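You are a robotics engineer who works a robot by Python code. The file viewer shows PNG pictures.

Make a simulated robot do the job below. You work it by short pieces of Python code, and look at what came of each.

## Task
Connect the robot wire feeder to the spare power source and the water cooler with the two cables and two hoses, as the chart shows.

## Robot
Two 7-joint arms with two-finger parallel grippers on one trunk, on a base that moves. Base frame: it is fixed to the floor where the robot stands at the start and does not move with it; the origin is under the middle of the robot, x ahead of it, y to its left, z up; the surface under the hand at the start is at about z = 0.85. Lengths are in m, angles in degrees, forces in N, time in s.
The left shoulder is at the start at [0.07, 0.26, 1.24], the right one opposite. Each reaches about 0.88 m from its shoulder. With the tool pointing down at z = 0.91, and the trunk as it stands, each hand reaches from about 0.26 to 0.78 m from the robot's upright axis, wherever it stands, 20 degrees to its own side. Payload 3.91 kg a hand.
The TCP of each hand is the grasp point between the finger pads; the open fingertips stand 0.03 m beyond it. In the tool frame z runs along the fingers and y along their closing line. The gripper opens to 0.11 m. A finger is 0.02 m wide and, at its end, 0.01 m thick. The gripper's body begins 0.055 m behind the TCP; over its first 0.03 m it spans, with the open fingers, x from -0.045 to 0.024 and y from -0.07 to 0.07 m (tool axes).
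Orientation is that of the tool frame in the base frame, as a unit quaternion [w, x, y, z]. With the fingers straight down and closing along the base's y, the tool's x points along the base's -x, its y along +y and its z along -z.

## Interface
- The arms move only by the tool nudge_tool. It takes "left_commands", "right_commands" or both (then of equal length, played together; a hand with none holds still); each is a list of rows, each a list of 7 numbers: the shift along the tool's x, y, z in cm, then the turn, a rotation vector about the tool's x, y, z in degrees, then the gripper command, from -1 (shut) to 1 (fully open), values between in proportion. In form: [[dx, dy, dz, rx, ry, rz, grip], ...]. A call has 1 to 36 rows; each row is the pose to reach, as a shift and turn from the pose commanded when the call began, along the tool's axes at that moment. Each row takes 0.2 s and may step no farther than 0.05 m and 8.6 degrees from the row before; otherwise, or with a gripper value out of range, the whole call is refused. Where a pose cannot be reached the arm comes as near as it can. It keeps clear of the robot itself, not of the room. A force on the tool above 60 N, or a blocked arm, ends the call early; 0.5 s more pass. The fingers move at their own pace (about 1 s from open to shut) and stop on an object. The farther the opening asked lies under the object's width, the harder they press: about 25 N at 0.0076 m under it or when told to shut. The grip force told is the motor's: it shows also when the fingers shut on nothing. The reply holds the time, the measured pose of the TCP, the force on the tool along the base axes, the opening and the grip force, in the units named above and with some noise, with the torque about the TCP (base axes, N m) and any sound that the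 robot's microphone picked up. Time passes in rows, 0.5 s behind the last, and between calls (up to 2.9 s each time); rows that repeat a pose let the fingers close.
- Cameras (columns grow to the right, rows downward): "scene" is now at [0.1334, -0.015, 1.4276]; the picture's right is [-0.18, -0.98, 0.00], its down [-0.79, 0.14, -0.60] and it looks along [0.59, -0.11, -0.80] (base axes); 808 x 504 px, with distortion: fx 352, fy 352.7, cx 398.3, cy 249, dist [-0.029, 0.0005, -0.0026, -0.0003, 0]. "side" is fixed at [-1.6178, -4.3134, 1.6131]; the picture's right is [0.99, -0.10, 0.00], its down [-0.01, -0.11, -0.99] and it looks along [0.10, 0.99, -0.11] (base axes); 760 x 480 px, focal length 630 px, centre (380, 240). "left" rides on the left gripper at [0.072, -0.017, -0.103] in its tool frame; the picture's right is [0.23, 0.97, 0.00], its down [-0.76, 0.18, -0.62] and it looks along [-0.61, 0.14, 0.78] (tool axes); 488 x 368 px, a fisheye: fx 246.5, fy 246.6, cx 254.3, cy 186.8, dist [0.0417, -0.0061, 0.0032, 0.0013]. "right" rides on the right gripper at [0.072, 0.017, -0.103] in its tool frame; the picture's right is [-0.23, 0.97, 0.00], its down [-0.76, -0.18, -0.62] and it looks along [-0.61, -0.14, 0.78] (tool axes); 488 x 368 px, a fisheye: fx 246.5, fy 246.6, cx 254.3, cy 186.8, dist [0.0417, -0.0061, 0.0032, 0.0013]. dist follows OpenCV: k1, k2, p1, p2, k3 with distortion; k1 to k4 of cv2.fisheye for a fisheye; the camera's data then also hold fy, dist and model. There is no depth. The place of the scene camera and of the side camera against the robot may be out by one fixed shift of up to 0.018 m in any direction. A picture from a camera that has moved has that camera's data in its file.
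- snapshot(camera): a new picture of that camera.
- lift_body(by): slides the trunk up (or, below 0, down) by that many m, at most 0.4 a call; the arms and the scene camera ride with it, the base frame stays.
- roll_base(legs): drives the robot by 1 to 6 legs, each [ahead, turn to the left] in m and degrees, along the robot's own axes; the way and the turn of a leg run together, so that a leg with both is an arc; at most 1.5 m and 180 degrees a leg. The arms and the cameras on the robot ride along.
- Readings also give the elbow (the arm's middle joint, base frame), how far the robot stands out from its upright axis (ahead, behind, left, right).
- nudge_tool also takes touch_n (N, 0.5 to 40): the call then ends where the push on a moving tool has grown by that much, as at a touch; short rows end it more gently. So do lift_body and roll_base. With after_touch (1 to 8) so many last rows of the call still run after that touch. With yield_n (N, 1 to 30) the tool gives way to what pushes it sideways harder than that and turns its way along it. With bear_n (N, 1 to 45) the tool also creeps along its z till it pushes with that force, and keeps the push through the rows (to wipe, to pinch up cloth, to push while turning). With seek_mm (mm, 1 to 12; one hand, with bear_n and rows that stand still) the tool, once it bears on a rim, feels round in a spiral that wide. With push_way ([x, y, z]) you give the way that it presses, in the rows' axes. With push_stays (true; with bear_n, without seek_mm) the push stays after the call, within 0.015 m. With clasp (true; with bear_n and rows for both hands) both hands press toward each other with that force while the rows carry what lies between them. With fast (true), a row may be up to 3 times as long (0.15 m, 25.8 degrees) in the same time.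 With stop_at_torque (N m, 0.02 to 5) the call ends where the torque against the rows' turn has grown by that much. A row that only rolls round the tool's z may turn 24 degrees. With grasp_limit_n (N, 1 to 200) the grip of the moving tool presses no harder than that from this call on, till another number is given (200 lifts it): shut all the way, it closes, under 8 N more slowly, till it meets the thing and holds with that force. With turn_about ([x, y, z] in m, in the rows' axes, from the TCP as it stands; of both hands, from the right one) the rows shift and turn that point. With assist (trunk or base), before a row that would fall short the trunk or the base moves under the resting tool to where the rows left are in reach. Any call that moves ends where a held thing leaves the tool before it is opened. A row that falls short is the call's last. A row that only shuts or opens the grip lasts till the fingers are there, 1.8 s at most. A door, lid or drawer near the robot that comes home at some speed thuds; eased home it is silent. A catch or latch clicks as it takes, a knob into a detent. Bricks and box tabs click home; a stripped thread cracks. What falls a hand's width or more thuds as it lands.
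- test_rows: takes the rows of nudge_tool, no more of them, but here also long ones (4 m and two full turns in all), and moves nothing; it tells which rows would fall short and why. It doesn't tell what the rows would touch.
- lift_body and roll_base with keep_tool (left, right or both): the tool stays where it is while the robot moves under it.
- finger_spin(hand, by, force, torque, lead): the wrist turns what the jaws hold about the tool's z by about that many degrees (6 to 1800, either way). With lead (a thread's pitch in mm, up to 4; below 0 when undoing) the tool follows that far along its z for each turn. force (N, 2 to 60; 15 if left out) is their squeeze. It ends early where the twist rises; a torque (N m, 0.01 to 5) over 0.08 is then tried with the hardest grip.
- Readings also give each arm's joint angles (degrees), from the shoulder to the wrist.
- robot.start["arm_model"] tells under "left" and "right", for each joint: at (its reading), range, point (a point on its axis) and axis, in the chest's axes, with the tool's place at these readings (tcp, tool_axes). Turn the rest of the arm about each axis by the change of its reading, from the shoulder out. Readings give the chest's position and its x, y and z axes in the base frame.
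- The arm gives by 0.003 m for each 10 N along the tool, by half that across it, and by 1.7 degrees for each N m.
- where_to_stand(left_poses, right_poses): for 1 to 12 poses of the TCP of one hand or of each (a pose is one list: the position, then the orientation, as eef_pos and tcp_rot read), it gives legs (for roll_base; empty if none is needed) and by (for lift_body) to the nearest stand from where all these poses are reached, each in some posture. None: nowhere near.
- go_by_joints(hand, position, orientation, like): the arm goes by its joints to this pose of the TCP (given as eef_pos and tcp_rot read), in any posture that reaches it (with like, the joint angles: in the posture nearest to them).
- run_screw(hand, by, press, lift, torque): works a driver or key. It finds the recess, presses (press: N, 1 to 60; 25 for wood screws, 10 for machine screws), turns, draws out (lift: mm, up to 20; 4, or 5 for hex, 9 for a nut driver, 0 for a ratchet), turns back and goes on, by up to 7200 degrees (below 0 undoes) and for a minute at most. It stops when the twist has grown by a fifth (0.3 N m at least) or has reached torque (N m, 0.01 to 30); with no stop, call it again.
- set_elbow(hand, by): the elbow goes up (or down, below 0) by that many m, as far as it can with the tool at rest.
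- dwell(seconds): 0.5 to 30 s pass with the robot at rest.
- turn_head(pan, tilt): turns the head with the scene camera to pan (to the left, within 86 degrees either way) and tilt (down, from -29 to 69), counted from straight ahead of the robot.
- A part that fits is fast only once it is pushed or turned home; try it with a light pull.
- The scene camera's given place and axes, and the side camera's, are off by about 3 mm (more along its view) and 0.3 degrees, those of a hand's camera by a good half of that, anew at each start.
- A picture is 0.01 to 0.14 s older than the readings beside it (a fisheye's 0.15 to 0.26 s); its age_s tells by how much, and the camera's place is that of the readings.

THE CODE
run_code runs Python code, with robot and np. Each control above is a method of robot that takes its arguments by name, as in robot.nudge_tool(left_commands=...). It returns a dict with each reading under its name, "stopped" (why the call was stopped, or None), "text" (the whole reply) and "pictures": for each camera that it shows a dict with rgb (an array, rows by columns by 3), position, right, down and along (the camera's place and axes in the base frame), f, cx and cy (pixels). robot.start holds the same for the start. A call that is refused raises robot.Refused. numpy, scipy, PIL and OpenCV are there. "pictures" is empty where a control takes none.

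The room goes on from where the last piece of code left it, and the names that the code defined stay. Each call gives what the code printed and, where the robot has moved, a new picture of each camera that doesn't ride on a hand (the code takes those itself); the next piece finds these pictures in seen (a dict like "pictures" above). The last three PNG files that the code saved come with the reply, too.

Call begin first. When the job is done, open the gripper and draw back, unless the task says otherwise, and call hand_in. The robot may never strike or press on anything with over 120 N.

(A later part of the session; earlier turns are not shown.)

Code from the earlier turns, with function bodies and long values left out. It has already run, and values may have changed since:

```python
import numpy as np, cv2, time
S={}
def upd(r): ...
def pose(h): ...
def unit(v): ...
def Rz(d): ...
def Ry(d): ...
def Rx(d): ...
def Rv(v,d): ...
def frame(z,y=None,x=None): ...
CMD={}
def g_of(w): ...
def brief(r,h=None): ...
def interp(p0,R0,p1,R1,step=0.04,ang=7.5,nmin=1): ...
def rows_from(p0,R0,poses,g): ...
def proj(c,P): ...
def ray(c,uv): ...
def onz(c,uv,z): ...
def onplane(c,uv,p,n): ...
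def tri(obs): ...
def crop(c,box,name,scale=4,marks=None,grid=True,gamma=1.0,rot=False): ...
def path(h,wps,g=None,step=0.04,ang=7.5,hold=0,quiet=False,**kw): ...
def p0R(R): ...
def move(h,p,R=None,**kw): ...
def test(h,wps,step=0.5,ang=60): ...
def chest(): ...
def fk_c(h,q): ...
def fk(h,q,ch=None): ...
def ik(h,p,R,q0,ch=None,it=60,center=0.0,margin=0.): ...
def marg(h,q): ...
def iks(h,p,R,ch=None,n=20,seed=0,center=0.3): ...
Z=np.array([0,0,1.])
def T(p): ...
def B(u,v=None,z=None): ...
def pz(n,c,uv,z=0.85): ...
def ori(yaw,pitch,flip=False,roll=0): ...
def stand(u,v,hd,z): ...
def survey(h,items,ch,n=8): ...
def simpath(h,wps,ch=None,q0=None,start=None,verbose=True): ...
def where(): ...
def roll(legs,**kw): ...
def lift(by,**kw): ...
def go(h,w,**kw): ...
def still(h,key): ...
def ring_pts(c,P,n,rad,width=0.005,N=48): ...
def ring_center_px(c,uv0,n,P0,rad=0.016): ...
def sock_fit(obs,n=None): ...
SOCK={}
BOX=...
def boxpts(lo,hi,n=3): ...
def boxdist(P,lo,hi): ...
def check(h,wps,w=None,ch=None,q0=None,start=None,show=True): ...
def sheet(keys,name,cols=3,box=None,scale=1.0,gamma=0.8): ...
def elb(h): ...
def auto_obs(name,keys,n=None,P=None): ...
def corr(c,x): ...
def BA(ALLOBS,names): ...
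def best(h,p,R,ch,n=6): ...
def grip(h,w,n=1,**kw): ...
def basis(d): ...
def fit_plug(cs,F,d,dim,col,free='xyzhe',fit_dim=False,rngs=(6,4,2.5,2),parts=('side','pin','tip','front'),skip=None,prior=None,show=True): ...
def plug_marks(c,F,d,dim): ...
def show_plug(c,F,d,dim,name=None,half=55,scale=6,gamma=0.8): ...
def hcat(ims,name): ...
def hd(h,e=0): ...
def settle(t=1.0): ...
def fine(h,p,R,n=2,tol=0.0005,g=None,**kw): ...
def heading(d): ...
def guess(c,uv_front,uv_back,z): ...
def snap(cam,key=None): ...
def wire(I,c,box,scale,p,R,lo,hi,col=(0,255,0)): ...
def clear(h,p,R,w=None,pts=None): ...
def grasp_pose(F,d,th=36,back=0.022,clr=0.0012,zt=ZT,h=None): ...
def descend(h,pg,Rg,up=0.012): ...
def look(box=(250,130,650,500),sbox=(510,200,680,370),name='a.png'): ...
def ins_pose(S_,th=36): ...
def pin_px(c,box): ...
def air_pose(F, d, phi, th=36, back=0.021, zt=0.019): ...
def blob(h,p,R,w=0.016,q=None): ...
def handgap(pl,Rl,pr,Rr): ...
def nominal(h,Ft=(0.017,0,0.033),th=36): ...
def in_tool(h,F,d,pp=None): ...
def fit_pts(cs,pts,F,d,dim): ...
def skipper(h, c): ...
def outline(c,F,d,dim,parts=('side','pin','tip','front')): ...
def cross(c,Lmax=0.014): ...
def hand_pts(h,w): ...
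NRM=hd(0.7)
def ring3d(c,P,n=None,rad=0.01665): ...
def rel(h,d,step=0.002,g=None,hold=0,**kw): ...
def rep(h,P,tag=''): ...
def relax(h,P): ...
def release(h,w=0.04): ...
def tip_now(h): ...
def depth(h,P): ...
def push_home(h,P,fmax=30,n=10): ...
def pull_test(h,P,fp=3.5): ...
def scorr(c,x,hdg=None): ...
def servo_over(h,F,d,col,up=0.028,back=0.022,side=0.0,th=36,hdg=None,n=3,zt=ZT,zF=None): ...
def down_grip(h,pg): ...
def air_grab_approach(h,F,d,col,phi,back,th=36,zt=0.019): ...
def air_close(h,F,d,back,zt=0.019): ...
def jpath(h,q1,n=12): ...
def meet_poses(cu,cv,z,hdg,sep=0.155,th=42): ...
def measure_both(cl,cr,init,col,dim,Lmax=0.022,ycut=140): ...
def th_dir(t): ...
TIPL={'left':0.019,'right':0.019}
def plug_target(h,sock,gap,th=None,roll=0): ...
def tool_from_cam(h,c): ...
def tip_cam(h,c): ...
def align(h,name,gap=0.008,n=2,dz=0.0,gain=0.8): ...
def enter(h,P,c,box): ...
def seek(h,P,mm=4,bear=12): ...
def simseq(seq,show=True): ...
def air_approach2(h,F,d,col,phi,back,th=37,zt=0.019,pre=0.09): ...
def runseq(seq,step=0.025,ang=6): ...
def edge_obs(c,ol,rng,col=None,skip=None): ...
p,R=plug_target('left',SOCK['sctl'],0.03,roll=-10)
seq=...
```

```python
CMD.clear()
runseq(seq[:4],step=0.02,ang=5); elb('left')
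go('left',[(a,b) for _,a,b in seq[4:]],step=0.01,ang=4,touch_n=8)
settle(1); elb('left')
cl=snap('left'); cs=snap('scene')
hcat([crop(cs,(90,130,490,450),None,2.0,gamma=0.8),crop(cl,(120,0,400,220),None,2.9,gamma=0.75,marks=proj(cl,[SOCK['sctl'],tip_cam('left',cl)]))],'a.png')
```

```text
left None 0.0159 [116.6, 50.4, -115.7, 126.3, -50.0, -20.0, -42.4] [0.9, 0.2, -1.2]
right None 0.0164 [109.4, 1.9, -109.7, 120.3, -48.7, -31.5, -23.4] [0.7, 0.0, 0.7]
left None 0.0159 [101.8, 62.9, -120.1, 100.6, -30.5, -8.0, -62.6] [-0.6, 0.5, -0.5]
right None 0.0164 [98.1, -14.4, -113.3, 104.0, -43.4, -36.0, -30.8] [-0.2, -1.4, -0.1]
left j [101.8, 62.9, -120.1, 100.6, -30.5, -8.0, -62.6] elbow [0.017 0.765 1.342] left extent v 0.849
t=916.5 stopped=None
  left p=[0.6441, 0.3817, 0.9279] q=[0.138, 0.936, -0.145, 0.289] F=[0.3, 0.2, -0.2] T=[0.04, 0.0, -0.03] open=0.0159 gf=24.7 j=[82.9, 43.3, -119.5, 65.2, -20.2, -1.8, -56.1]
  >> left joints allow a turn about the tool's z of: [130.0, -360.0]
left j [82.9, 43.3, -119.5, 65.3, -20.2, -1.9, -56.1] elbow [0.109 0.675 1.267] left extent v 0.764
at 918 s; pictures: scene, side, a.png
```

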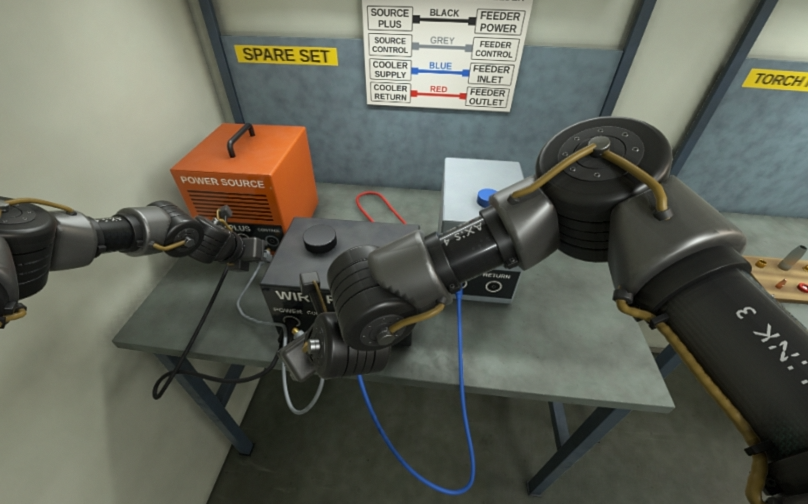

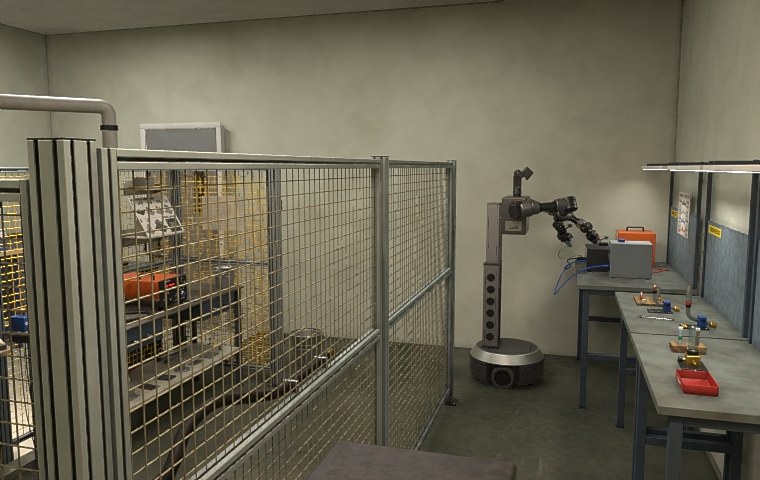

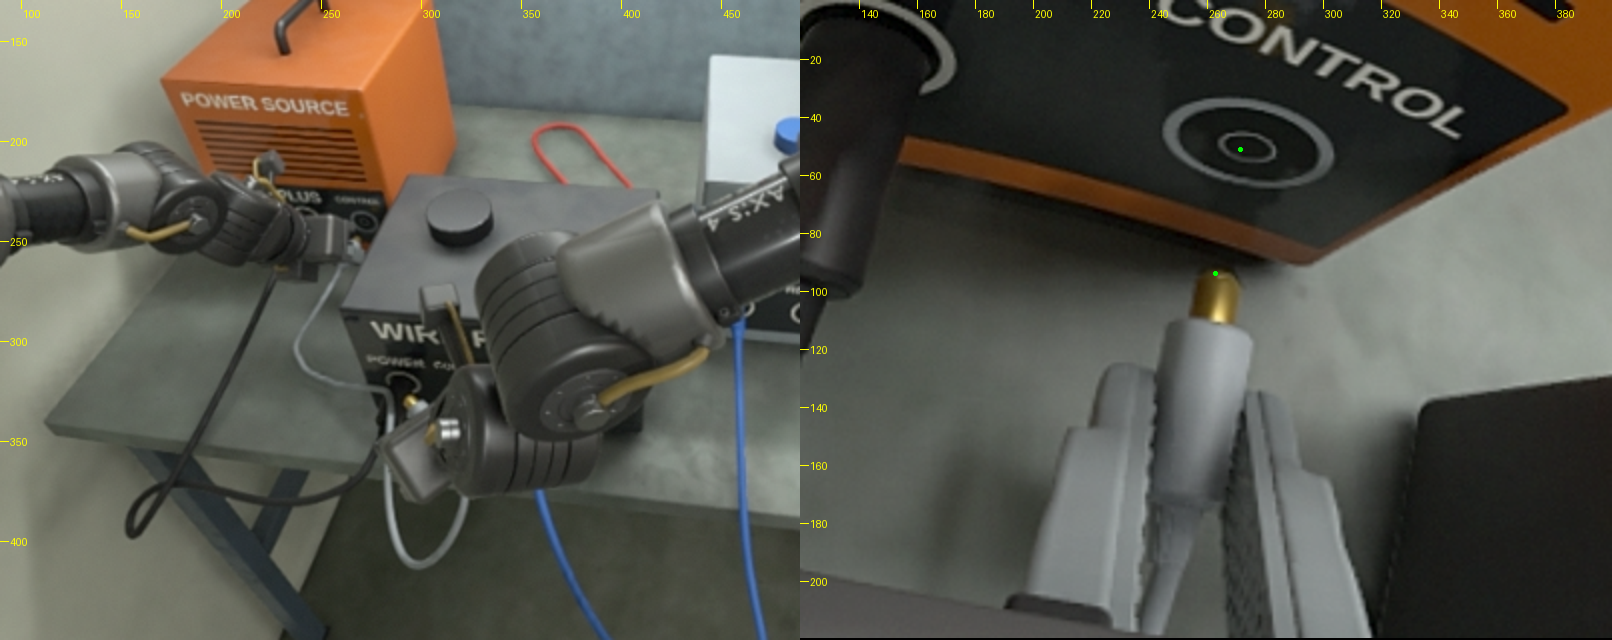

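```python
P,k,e=ring3d(cl,SOCK['sctl']); print((T(P-SOCK['sctl'])*1000).round(1),k,e)
assert np.linalg.norm(P-SOCK['sctl'])<0.008 and k>40
err=tip_cam('left',cl)-(P-NRM*0.012); print((T(err)*1000).round(1))
rel('left',-err,step=0.004,hold=1,touch_n=5)
SOCK0=dict(SOCK); SOCK['sctl']=P
P,c=align('left','sctl')
a=unit(np.cross(Z,NRM)); b=np.cross(NRM,a)
ring=[P+0.01665*(np.cos(t)*a+np.sin(t)*b) for t in np.linspace(0,2*np.pi,16,endpoint=False)]
crop(c,(210,30,320,140),'a.png',6,gamma=0.7,marks=proj(c,ring+[P,tip_cam('left',c)]))
```

```text
[ 0.8 -1.3  0.7] 72 0.09228020445465428
[-17.6   0.7  -2.3]
ring-map [0.  1.3 0.3] 70 0.09 err [-3.5  0.5 -0.2]
at 920 s; pictures: scene, side, a.png
```

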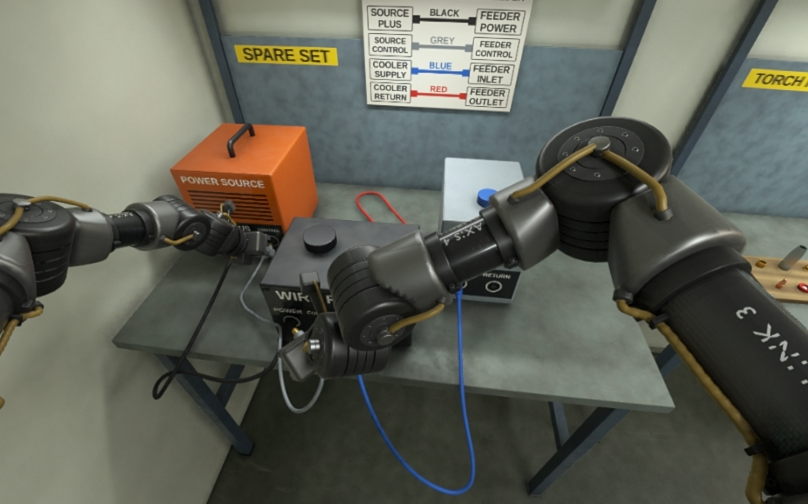

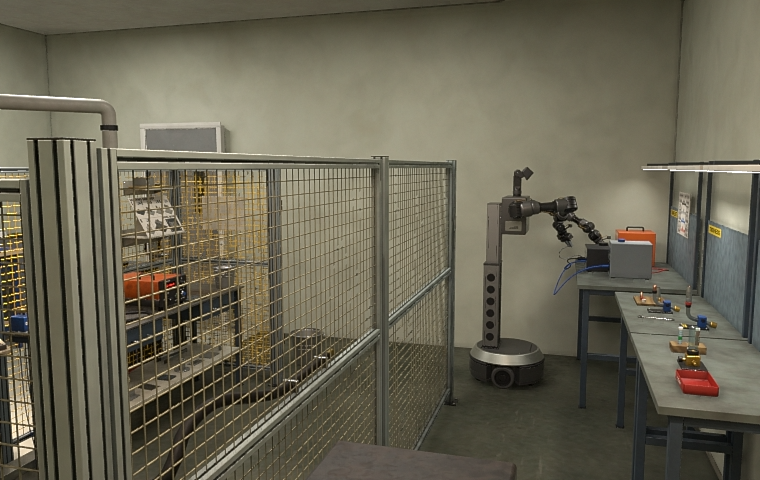

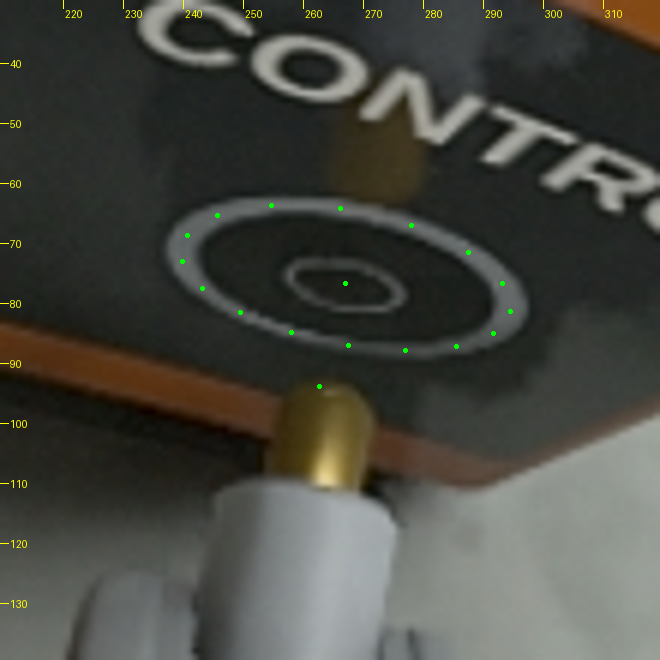

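```python
r=enter('left',P,c,(210,40,320,150))
```

```text
tip-ring mm [4.2 0.9 0.1] F [-4.   1.4  1. ] Tq [ 0.03 -0.01  0.01] open 0.0159 |
at 924 s; pictures: scene, side, a.png
```

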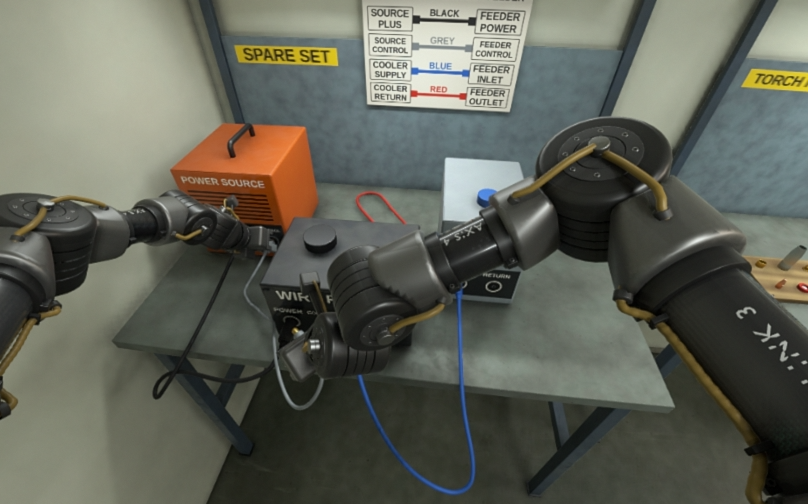

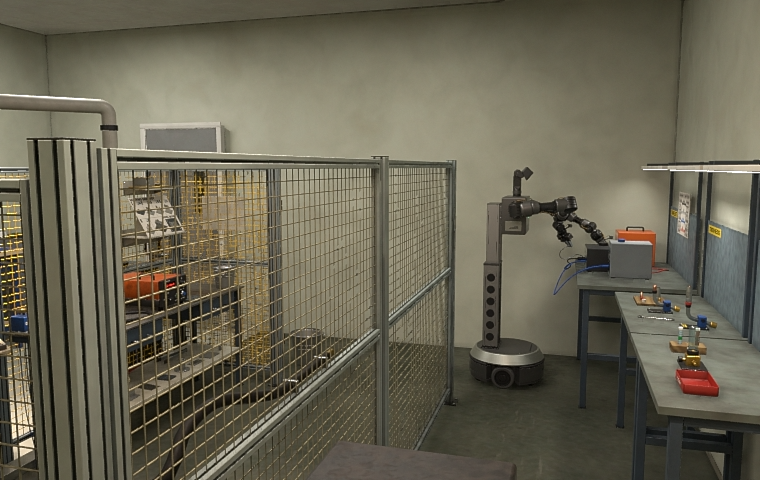

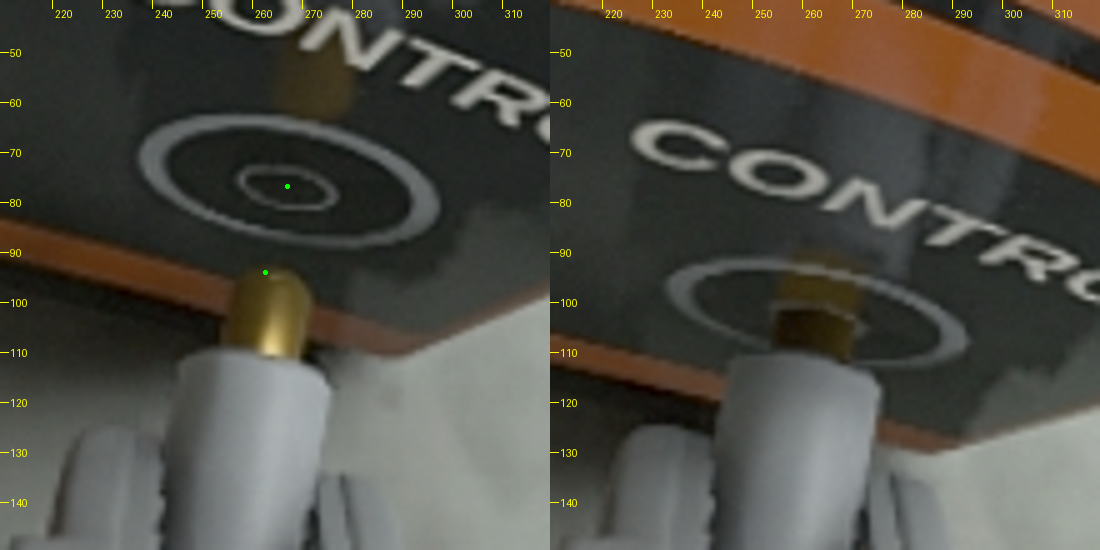

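```python
ok=push_home('left',P,fmax=32); print(ok)
c=snap('left'); crop(c,(210,60,320,170),'a.png',6,gamma=0.7)
```

```text
tip-ring mm [5.4 1.6 0.8] F [-8.3  1.5  0.4] Tq [0.04 0.06 0.  ] open 0.0159 | 
 tip-ring mm [7.  1.3 1.1] F [-11.2  -0.2   1.1] Tq [ 0.01  0.1  -0.05] open 0.0159 | 
 tip-ring mm [10.9  1.4  0.3] F [-8.3  1.1  0.5] Tq [-0.03  0.05  0.03] open 0.0159 | heard: snap
home tip-ring mm [11.1  1.4  0.3] F [-7.3  0.7  2.3] Tq [-0.03 -0.12 -0.02] open 0.0159 | stopped in row 6 (left hand): the force on the tool changed by as much as was asked; the commanded pose now lies on the row's line, as far along as the tool got
True
at 930 s; pictures: scene, side, a.png
```

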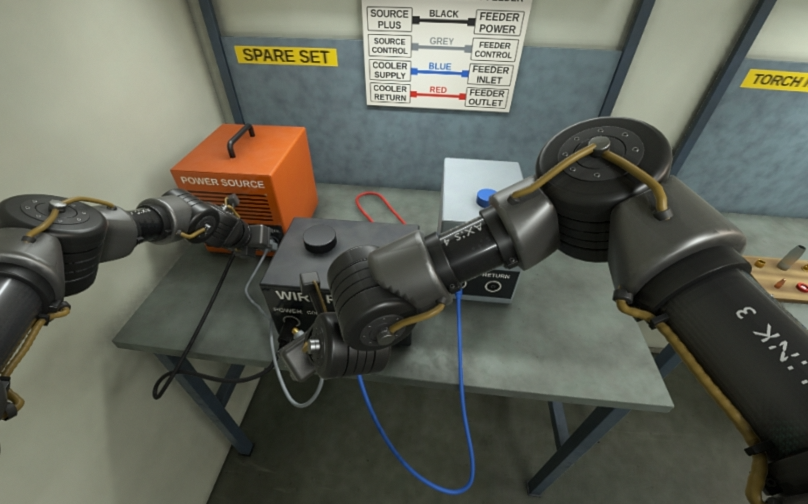

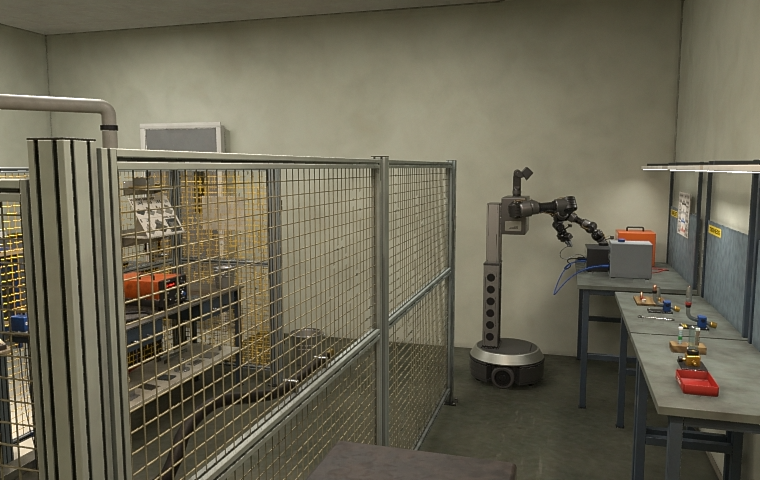

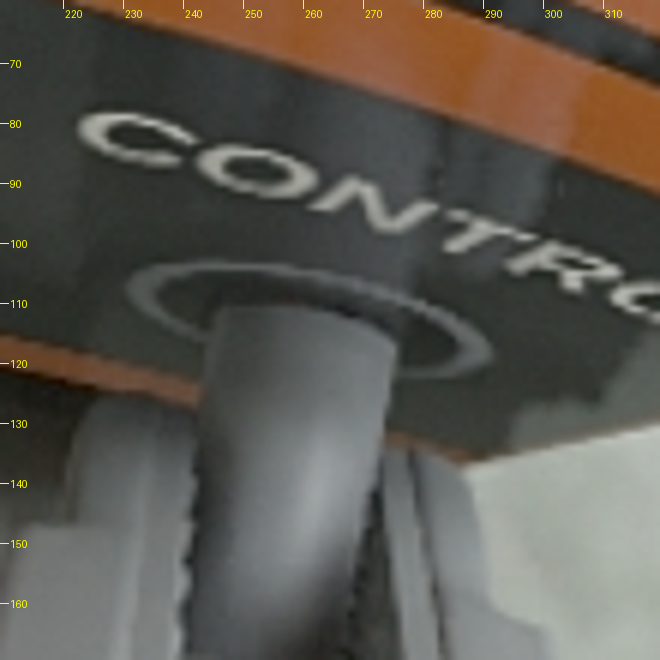

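```python
c1=pull_test('left',P,fp=3.0)
c=snap('left'); hcat([crop(x,(210,60,320,170),None,5,gamma=0.7) for x in (c1,c)],'a.png')
```

```text
pull tip-ring mm [10.3  1.  -0.6] F [6.3 1.  2.8] Tq [ 0.03 -0.28  0.08] open 0.0159 | 
relaxed tip-ring mm [10.4  1.  -0.5] F [-1.7  0.8  4.5] Tq [ 0.02 -0.2   0.04] open 0.0159 |
at 935 s; pictures: scene, side, a.png
```

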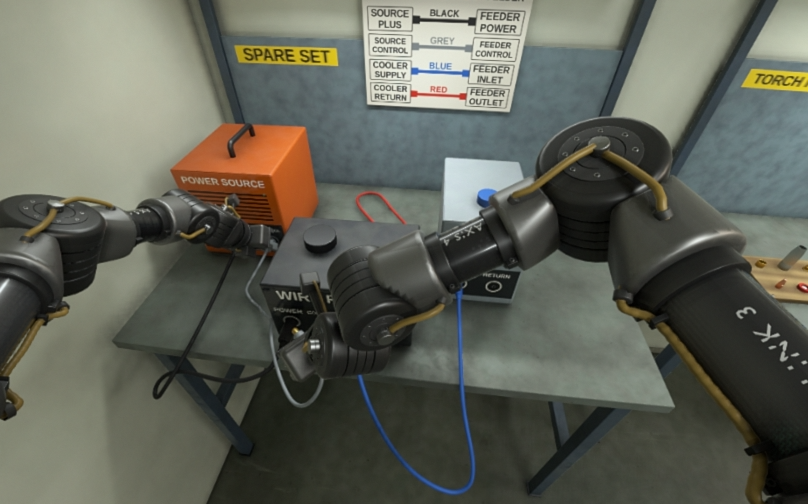

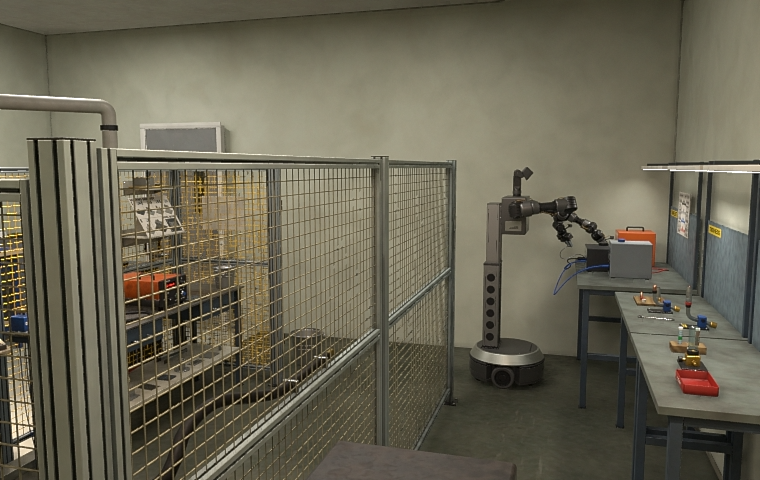

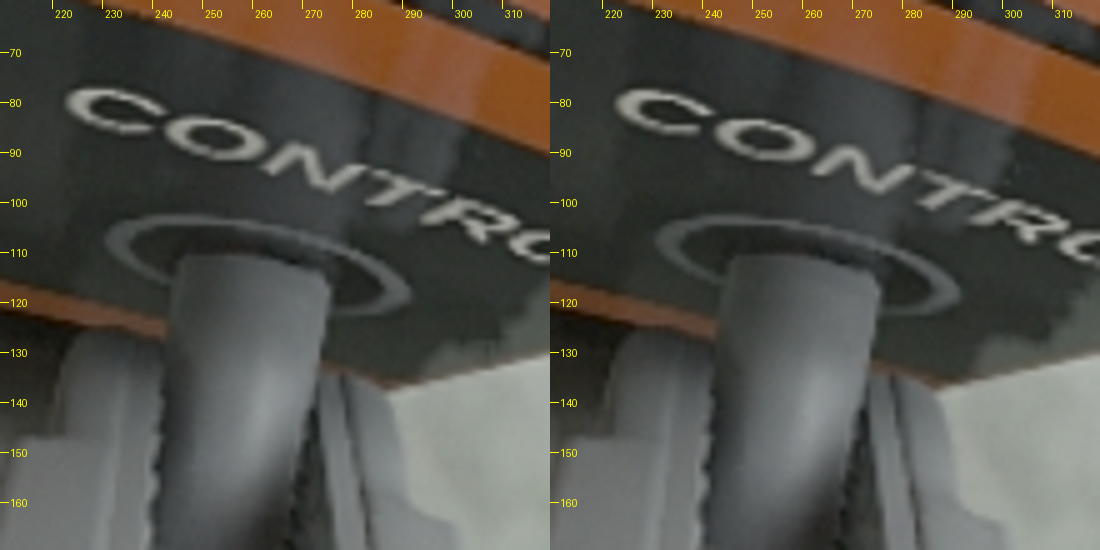

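```python
release('left',0.042)
c=snap('left')
R=pose('left')[1]
w=[(B(0.43,0.60,1.06),R),(B(0.40,0.56,1.22),ori(-10,40))]
simpath('left',w); check('left',w)
go('left',w,step=0.015,touch_n=8); elb('left')
c2=snap('left')
hcat([crop(c,(180,20,340,180),None,3.5,gamma=0.7),crop(c2,(0,0,488,368),None,1.52,gamma=0.8)],'a.png')
for st in [(-0.2646,0.186,-1.9,1.3168),(-0.2646,0.186,8,1.3168),(-0.2646,0.186,16,1.3168)]:
  ch=stand(*st)
  for ro in (0,10,20):
    out=[]
    for gap in (0.05,-0.0127):
        p,R=plug_target('right',SOCK['fctl'],gap,roll=ro)
        q=best('right',p,R,ch); out.append(None if q is None else (q.round(0),round(marg('right',q))))
    print(st[2],ro,out,[(a,b+'/'+c) for a,b,c in clear('right',p,R,0.016)[:2]])
```

```text
t=936.0 stopped=None
  left p=[0.6827, 0.3675, 0.9298] q=[0.139, 0.936, -0.144, 0.291] F=[-0.2, -0.7, 0.1] T=[0.01, -0.01, -0.01] open=0.0424 gf=0.1 j=[81.0, 36.1, -118.4, 49.9, -21.2, 6.5, -57.2]
  >> left joints allow a turn about the tool's z of: [130.0, -360.0]
opening 0.0424 gf 0.1
None
   [0.43 0.6  1.06] [ 88.  55. -96.  82. -46.  -9. -60.] minmarg 38 err [0.    0.001] elbow [0.06 0.73 1.31]
   [0.4  0.56 1.22] [106.  55. -92.  95. -66. -11. -60.] minmarg 18 err [0.    0.002] elbow [0.05 0.73 1.38]
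clearance [(0.038, 'finger/source'), (0.042, 'body/feeder'), (0.054, 'cam/source'), (0.058, 'finger/feeder')] q [106.  55. -92.  95. -66. -11. -60.]
t=950.1 stopped=None
  left p=[0.5794, 0.3731, 1.2223] q=[0.093, 0.907, -0.254, 0.324] F=[-0.2, -1.2, -0.4] T=[0.0, -0.02, -0.02] open=0.0424 gf=0.0 j=[120.9, 52.6, -116.0, 95.9, -54.5, -4.1, -54.4]
  >> left joints allow a turn about the tool's z of: [120.0, -230.0]
left j [120.9, 52.6, -116.0, 95.9, -54.5, -4.1, -54.4] elbow [0.043 0.721 1.429] left extent v 0.810
-1.9 0 [(array([  40.,  -21.,  -84.,   73.,   23.,  -94., -120.]), 2), (array([  43.,  -23.,  -73.,   63.,    1.,  -85., -109.]), 0)] [(0.005, 'finger/feeder'), (0.043, 'body/feeder')]
-1.9 10 [(array([  36.,  -18.,  -82.,   79.,   30.,  -87., -124.]), 5), (array([ 44., -18., -70.,  69., -21., -79., -84.]), 5)] [(0.005, 'finger/feeder'), (0.039, 'cam/feeder')]
-1.9 20 [(array([ 51., -14., -81.,  82., -51., -74., -35.]), 9), (array([ 56., -14., -82.,  72., -43., -63., -43.]), 9)] [(0.005, 'finger/feeder'), (0.031, 'cam/feeder')]
8 0 [(array([  38.,  -14.,  -64.,   81.,  -39., -101.,  -71.]), 9), (array([ 43., -13., -65.,  74., -24., -92., -85.]), 10)] [(0.005, 'finger/feeder'), (0.043, 'body/feeder')]
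8 10 [(array([ 38.,  -7., -71.,  90., -15., -94., -82.]), 16), (array([ 42.,  -8., -64.,  80., -29., -86., -75.]), 15)] [(0.005, 'finger/feeder'), (0.039, 'cam/feeder')]
8 20 [(array([  35.,   -6.,  -81.,   92.,   41.,  -85., -123.]), 17), (array([ 39.,  -4., -65.,  86., -11., -79., -86.]), 19)] [(0.005, 'finger/feeder'), (0.031, 'cam/feeder')]
16 0 [(array([  35.,   -7.,  -60.,   90.,  -32., -106.,  -75.]), 9), (array([ 41.,  -4., -63.,  84., -11., -98., -93.]), 17)] [(0.005, 'finger/feeder'), (0.043, 'body/feeder')]
16 10 [(array([ 34.,  -3., -58.,  95., -40., -99., -64.]), 16), (array([ 39.,  -1., -58.,  88., -27., -91., -76.]), 22)] [(0.005, 'finger/feeder'), (0.039, 'cam/feeder')]
16 20 [(array([  41.,    2.,  -88.,   99.,   50.,  -90., -118.]), 25), (array([ 38.,   4., -61.,  93., -24., -83., -71.]), 27)] [(0.005, 'finger/feeder'), (0.031, 'cam/feeder')]
at 950 s; pictures: scene, side, a.png
```

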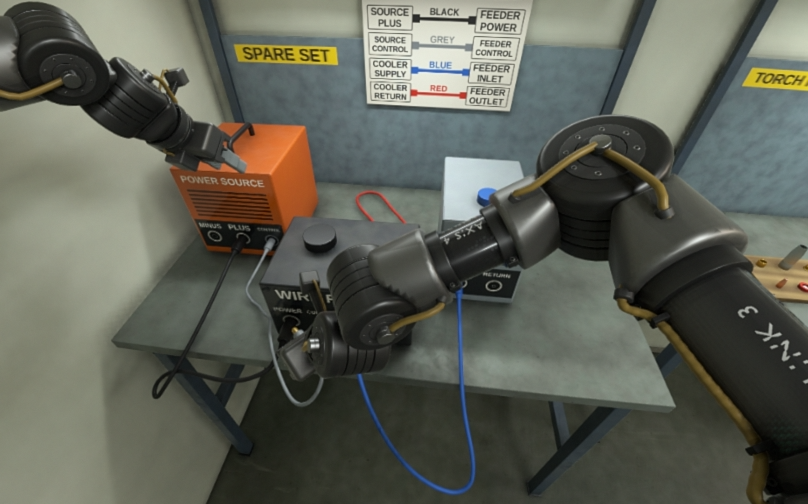

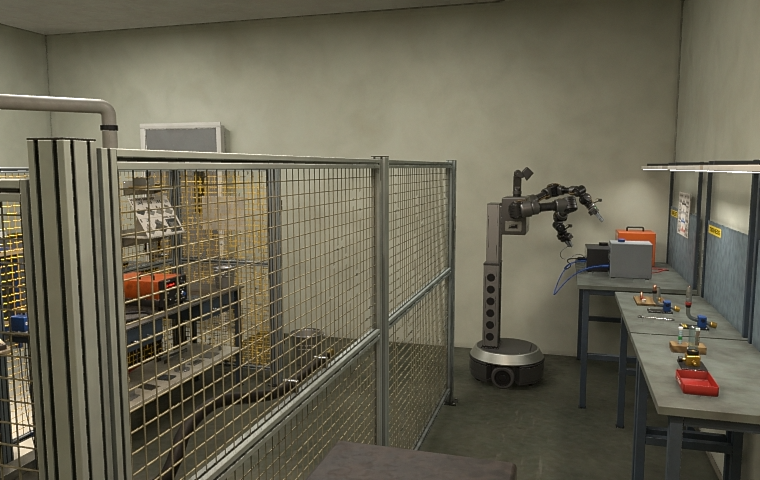

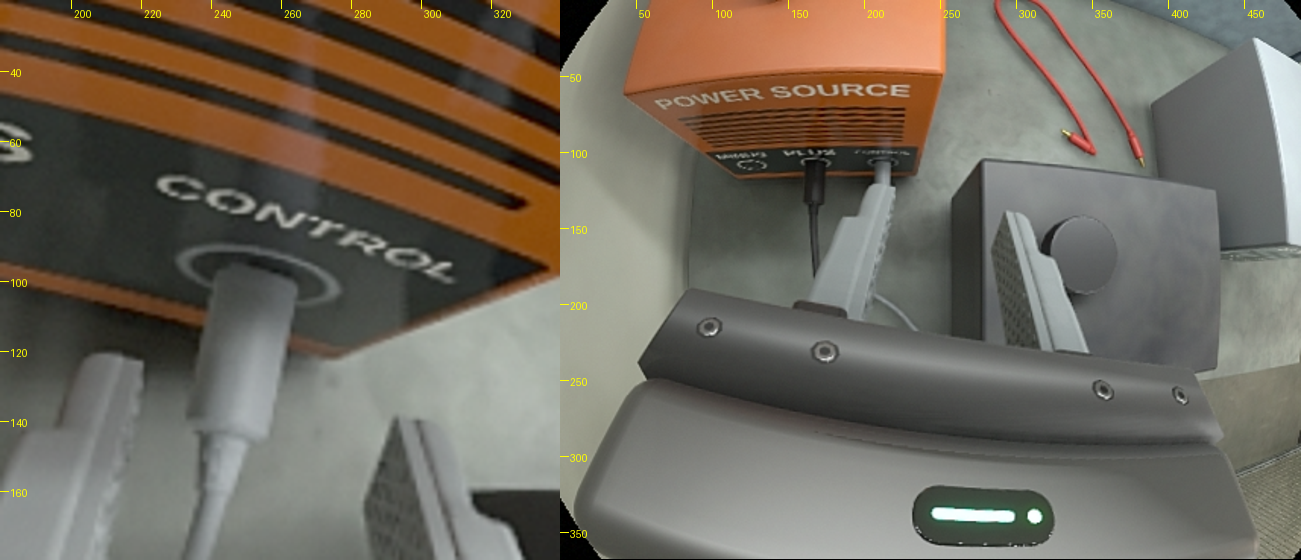

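```python
seq=[('left',B(0.44,0.33,1.36),ori(-25,50)),('right',B(0.17,0.35,1.04),ori(40,40))]
simseq(seq); runseq(seq); elb('left')
e=T(S['left_elbow'])[:2]-where()[:2]; print('elbow after turn',where()[:2]+Rz(18)[:2,:2]@e)
```

```text
left [0.44 0.33 1.36] [118.  30. -94.  86. -61.  -5. -54.] marg 22 err 0.000 gap 0.194 dist 0.42 elbow [0.12 0.6  1.47] (0.227, 'upper', 'wall')
right [0.17 0.35 1.04] [  92.  -15. -103.  103.  -64.  -40.  -18.] marg 8 err 0.000 gap 0.219 dist 0.42 elbow [0.16 0.04 1.32] (0.092, 'finger', 'feeder')
left None 0.0424 [124.8, 28.6, -106.7, 86.3, -52.2, 0.4, -49.2] [0.6, -0.2, 0.7]
right None 0.0164 [99.3, -17.8, -111.4, 103.6, -55.2, -36.0, -14.1] [0.1, -0.2, 0.2]
left j [124.8, 28.6, -106.7, 86.1, -52.2, 0.5, -49.3] elbow [0.102 0.592 1.505] left extent v 0.681
elbow after turn [-0.0409  0.6855]
at 954 s; pictures: scene, side
```

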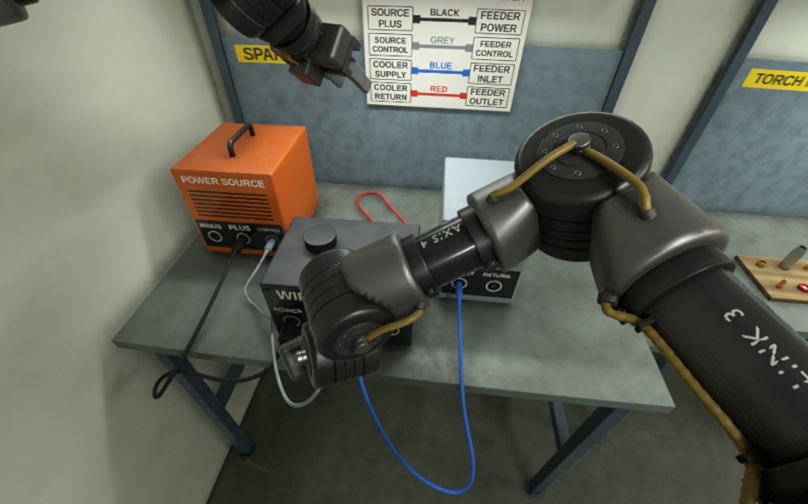

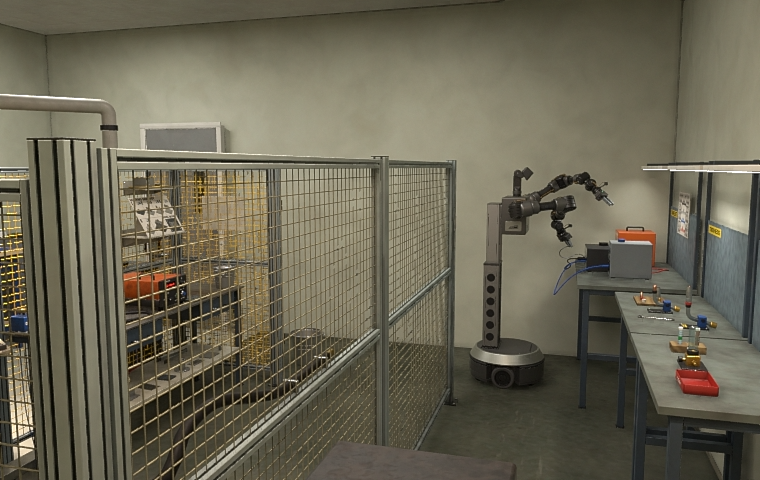

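```python
roll([[0,18]],keep_tool='right'); elb('left'); elb('right')
for ro in (15,20,25):
    p,R=plug_target('right',SOCK['fctl'],0.03,roll=ro)
    p2,_=plug_target('right',SOCK['fctl'],-0.013,roll=ro)
    w=[(B(0.19,0.375,0.99),R),(p,R),(p2,R)]
    print(ro); simpath('right',w); check('right',w,w=0.016); test('right',w,step=0.05,ang=15)
```

```text
t=957.2 stopped=None
  left p=[0.5361, 0.3713, 1.3596] q=[0.105, 0.881, -0.222, 0.405] F=[0.2, 0.8, 0.2] T=[0.04, 0.02, 0.02] open=0.0424 gf=0.0 j=[124.5, 28.8, -105.9, 85.9, -52.6, 0.5, -49.8]
  right p=[0.2862, 0.2644, 1.0391] q=[-0.06, 0.927, 0.151, 0.337] F=[0.4, 0.1, -0.7] T=[0.04, -0.05, -0.06] open=0.0164 gf=25.1 j=[102.2, -6.6, -116.1, 119.5, -67.3, -41.8, 11.8]
stand [-0.2652  0.1886 16.6   ] chest z 1.312
left j [124.5, 28.8, -105.9, 85.9, -52.6, 0.5, -49.8] elbow [-0.041  0.686  1.5  ] left extent v 0.683
right j [102.2, -6.6, -116.1, 119.5, -67.3, -41.8, 11.8] elbow [0.204 0.127 1.375] left extent v 0.683
15
   [0.19  0.375 0.99 ] [  96.  -17. -119.  101.  -76.  -36.   53.] minmarg 6 err [0.    0.009] elbow [0.17 0.19 1.33]
   [0.215 0.379 0.935] [  84.  -12. -117.   91.  -73.  -45.   38.] minmarg 8 err [0.    0.007] elbow [0.19 0.16 1.26]
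   [0.258 0.379 0.935] [  80.   -6. -109.   85.  -69.  -47.   21.] minmarg 13 err [0.    0.006] elbow [0.21 0.12 1.24]
clearance [(0.005, 'finger/feeder'), (0.035, 'cam/feeder'), (0.043, 'body/feeder'), (0.051, 'finger/table')] q [  82.   -7. -113.   86.  -67.  -45.   24.]
every row is in reach
20
   [0.19  0.375 0.99 ] [  94.  -15. -119.  104.  -75.  -41.   55.] minmarg 8 err [0.    0.009] elbow [0.18 0.17 1.32]
   [0.215 0.377 0.934] [  82.   -9. -115.   94.  -70.  -50.   36.] minmarg 11 err [0.    0.006] elbow [0.2  0.14 1.25]
   [0.258 0.378 0.934] [  78.   -2. -107.   89.  -65.  -52.   18.] minmarg 16 err [0.    0.004] elbow [0.21 0.1  1.22]
clearance [(0.005, 'finger/feeder'), (0.03, 'cam/feeder'), (0.043, 'body/feeder'), (0.05, 'finger/table')] q [  80.   -3. -111.   89.  -63.  -50.   21.]
every row is in reach
25
   [0.19  0.375 0.99 ] [  92.  -12. -117.  106.  -75.  -47.   56.] minmarg 9 err [0.    0.009] elbow [0.19 0.16 1.31]
   [0.215 0.376 0.934] [  80.   -4. -112.   97.  -66.  -56.   33.] minmarg 13 err [0.    0.004] elbow [0.21 0.11 1.23]
   [0.258 0.376 0.934] [  75.    2. -104.   92.  -58.  -57.   12.] minmarg 22 err [0.    0.002] elbow [0.22 0.07 1.21]
clearance [(0.005, 'finger/feeder'), (0.027, 'cam/feeder'), (0.043, 'body/feeder'), (0.049, 'finger/table')] q [  78.    1. -109.   92.  -56.  -54.   17.]
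every row is in reach
at 957 s; pictures: scene, side
```

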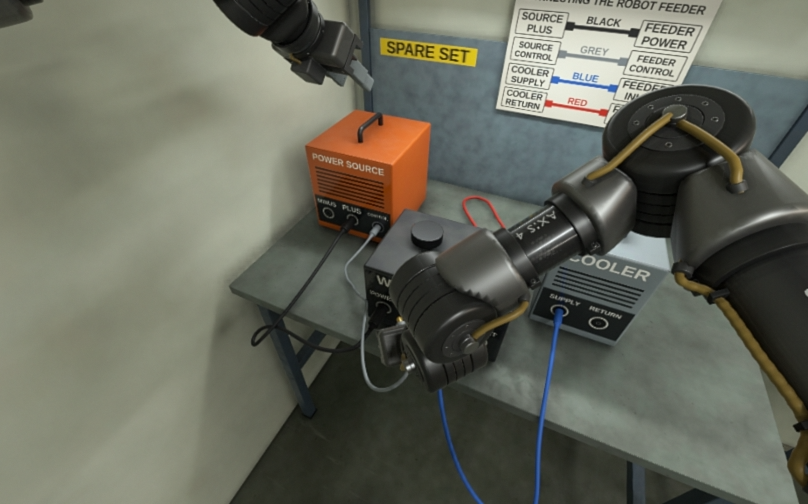

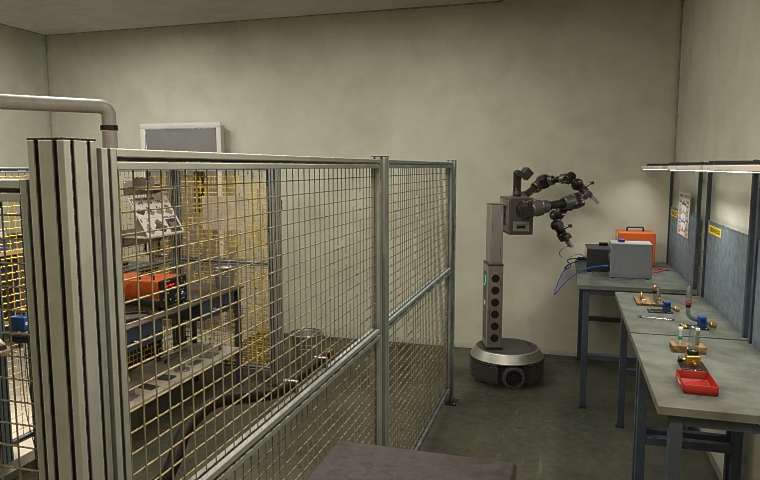

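```python
r=upd(robot.set_elbow(hand='right',by=-0.07)); CMD.clear(); elb('right')
p,R=plug_target('right',SOCK['fctl'],0.03,roll=17)
w=[(B(0.19,0.375,0.99),R),(p,R)]
simpath('right',w); check('right',w,w=0.016)
go('right',w,step=0.01,ang=4,touch_n=8); settle(1); elb('right')
cr=snap('right'); cs=snap('scene')
hcat([crop(cs,(220,130,620,450),None,2.0,gamma=0.8),crop(cr,(100,0,380,220),None,2.9,gamma=0.75,marks=proj(cr,[SOCK['fctl'],tip_cam('right',cr)]))],'a.png')
```

```text
right j [91.8, -2.2, -102.5, 118.9, -83.5, -44.1, 9.2] elbow [0.226 0.105 1.309] left extent v 0.682
   [0.19  0.375 0.99 ] [  96.  -16. -119.  103.  -76.  -37.   55.] minmarg 7 err [0.    0.007] elbow [0.18 0.18 1.33]
   [0.215 0.378 0.934] [  85.  -11. -116.   93.  -72.  -46.   39.] minmarg 9 err [0.    0.007] elbow [0.19 0.15 1.26]
clearance [(0.048, 'finger/feeder'), (0.05, 'finger/table'), (0.071, 'cam/feeder'), (0.086, 'body/feeder')] q [  86.  -12. -118.   93.  -71.  -45.   40.]
t=963.4 stopped=None
  right p=[0.3384, 0.2732, 0.9343] q=[-0.082, 0.915, -0.217, 0.331] F=[0.2, 0.4, 0.2] T=[-0.02, 0.05, 0.01] open=0.0164 gf=24.9 j=[87.2, -13.1, -120.8, 93.4, -69.2, -43.7, 41.4]
  >> right joints allow a turn about the tool's z of: [140.0, -220.0]
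right j [87.2, -13.1, -120.9, 93.4, -69.2, -43.7, 41.4] elbow [0.19  0.165 1.275] left extent v 0.683
at 964 s; pictures: scene, side, a.png
```

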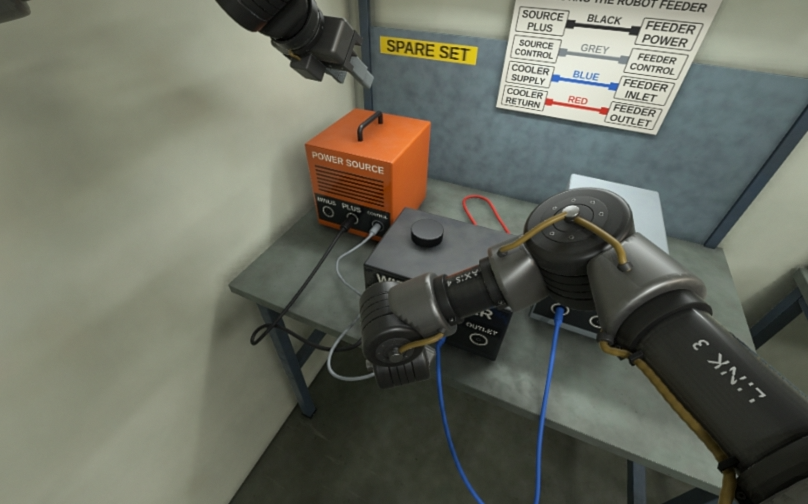

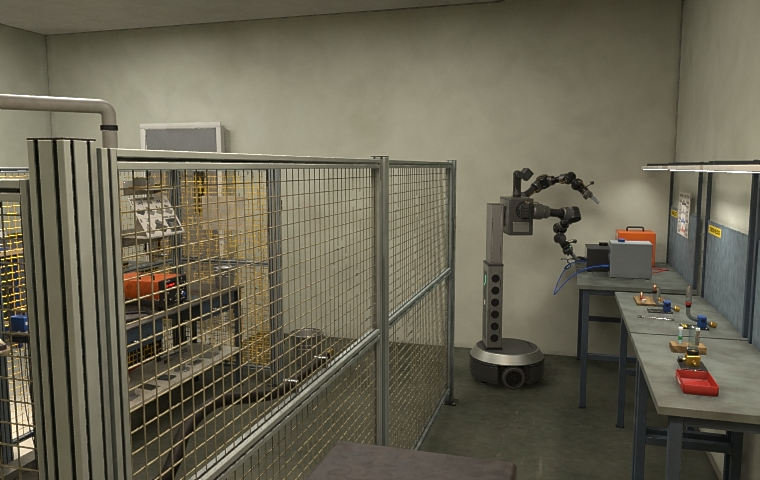

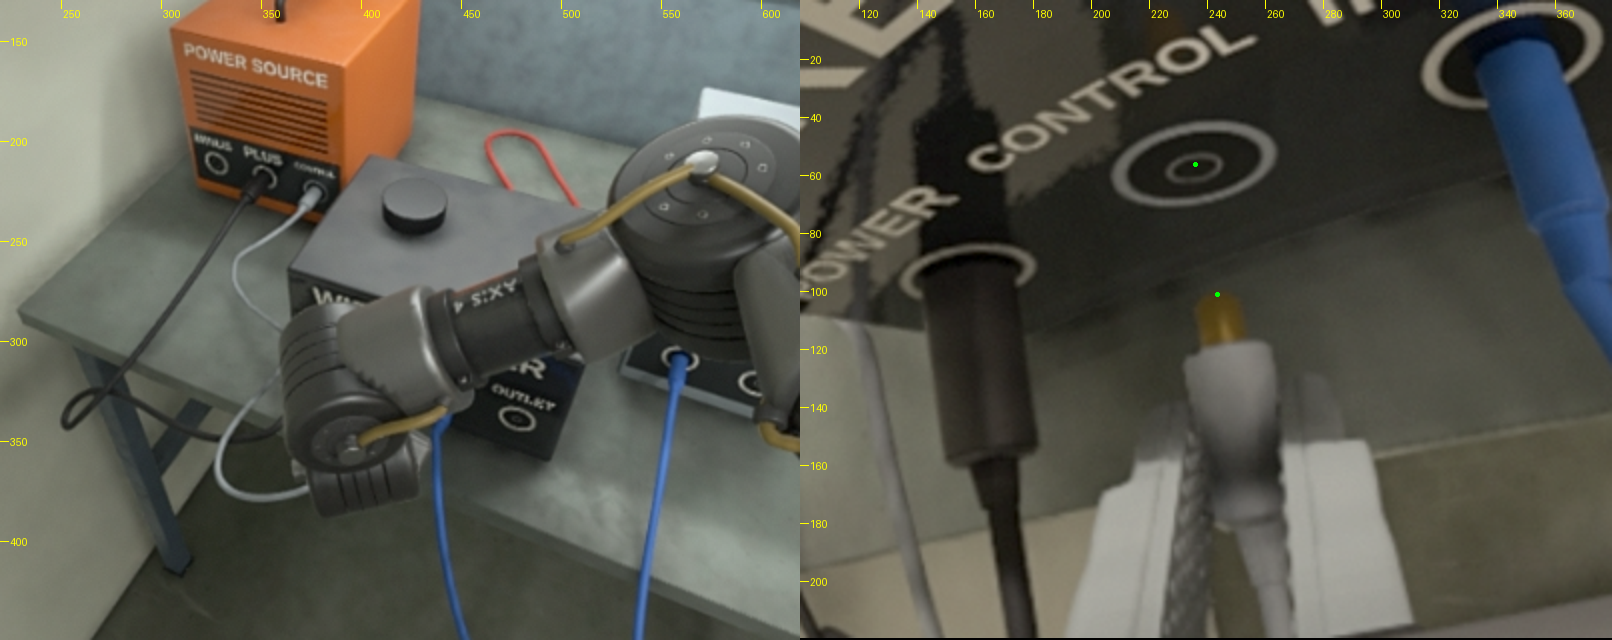

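```python
def approach(h,name,c):
    P,k,e=ring3d(c,SOCK[name]); print((T(P-SOCK[name])*1000).round(1),k,e)
    assert np.linalg.norm(P-SOCK[name])<0.008 and k>40
    err=tip_cam(h,c)-(P-NRM*0.012); print((T(err)*1000).round(1))
    rel(h,-err,step=0.004,hold=1,touch_n=5)
    SOCK[name]=P
    P,c=align(h,name)
    a=unit(np.cross(Z,NRM)); b=np.cross(NRM,a)
    ring=[P+0.01665*(np.cos(t)*a+np.sin(t)*b) for t in np.linspace(0,2*np.pi,16,endpoint=False)]
    u=proj(c,tip_cam(h,c))
    crop(c,(u[0]-55,u[1]-60,u[0]+55,u[1]+50),'a.png',6,gamma=0.7,marks=proj(c,ring+[P,tip_cam(h,c)]))
    return P,c
P,c=approach('right','fctl',cr)
```

```text
[-0.3  0.6 -0.5] 72 0.055266309097712664
[-19.2  -0.2   0.6]
ring-map [1.  0.7 0.1] 72 0.09 err [-3.7  0.5  0.5]
at 967 s; pictures: scene, side, a.png
```

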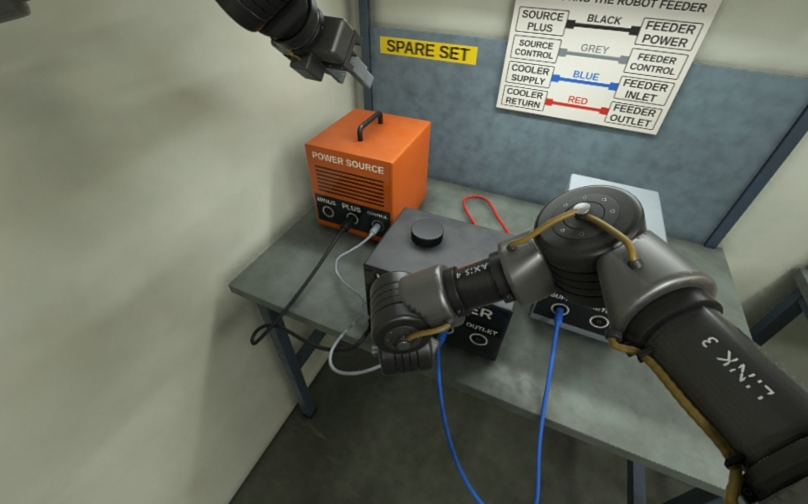

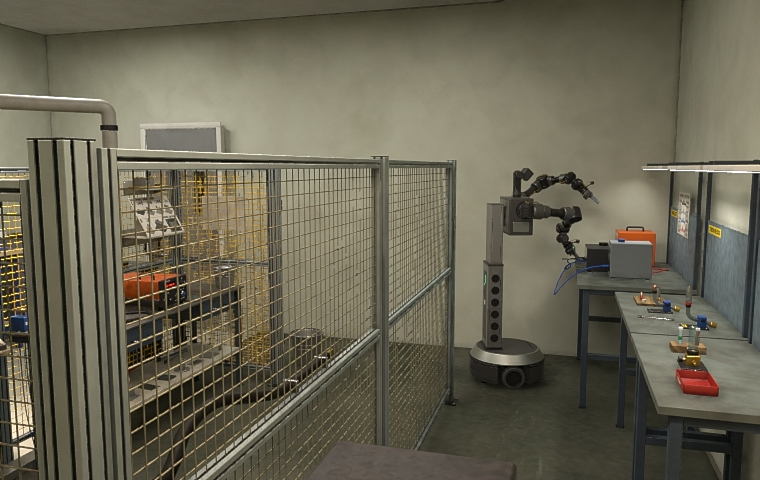

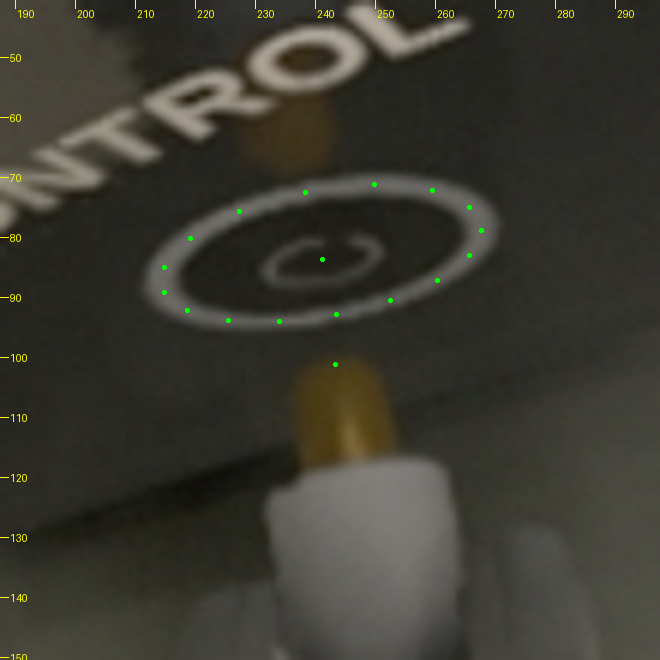

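```python
r=enter('right',P,c,(190,50,300,160))
```

```text
tip-ring mm [ 3.9 -1.9 -1.4] F [-3.9 -2.3 -0.2] Tq [-0.05  0.11 -0.05] open 0.0164 |
at 971 s; pictures: scene, side, a.png
```

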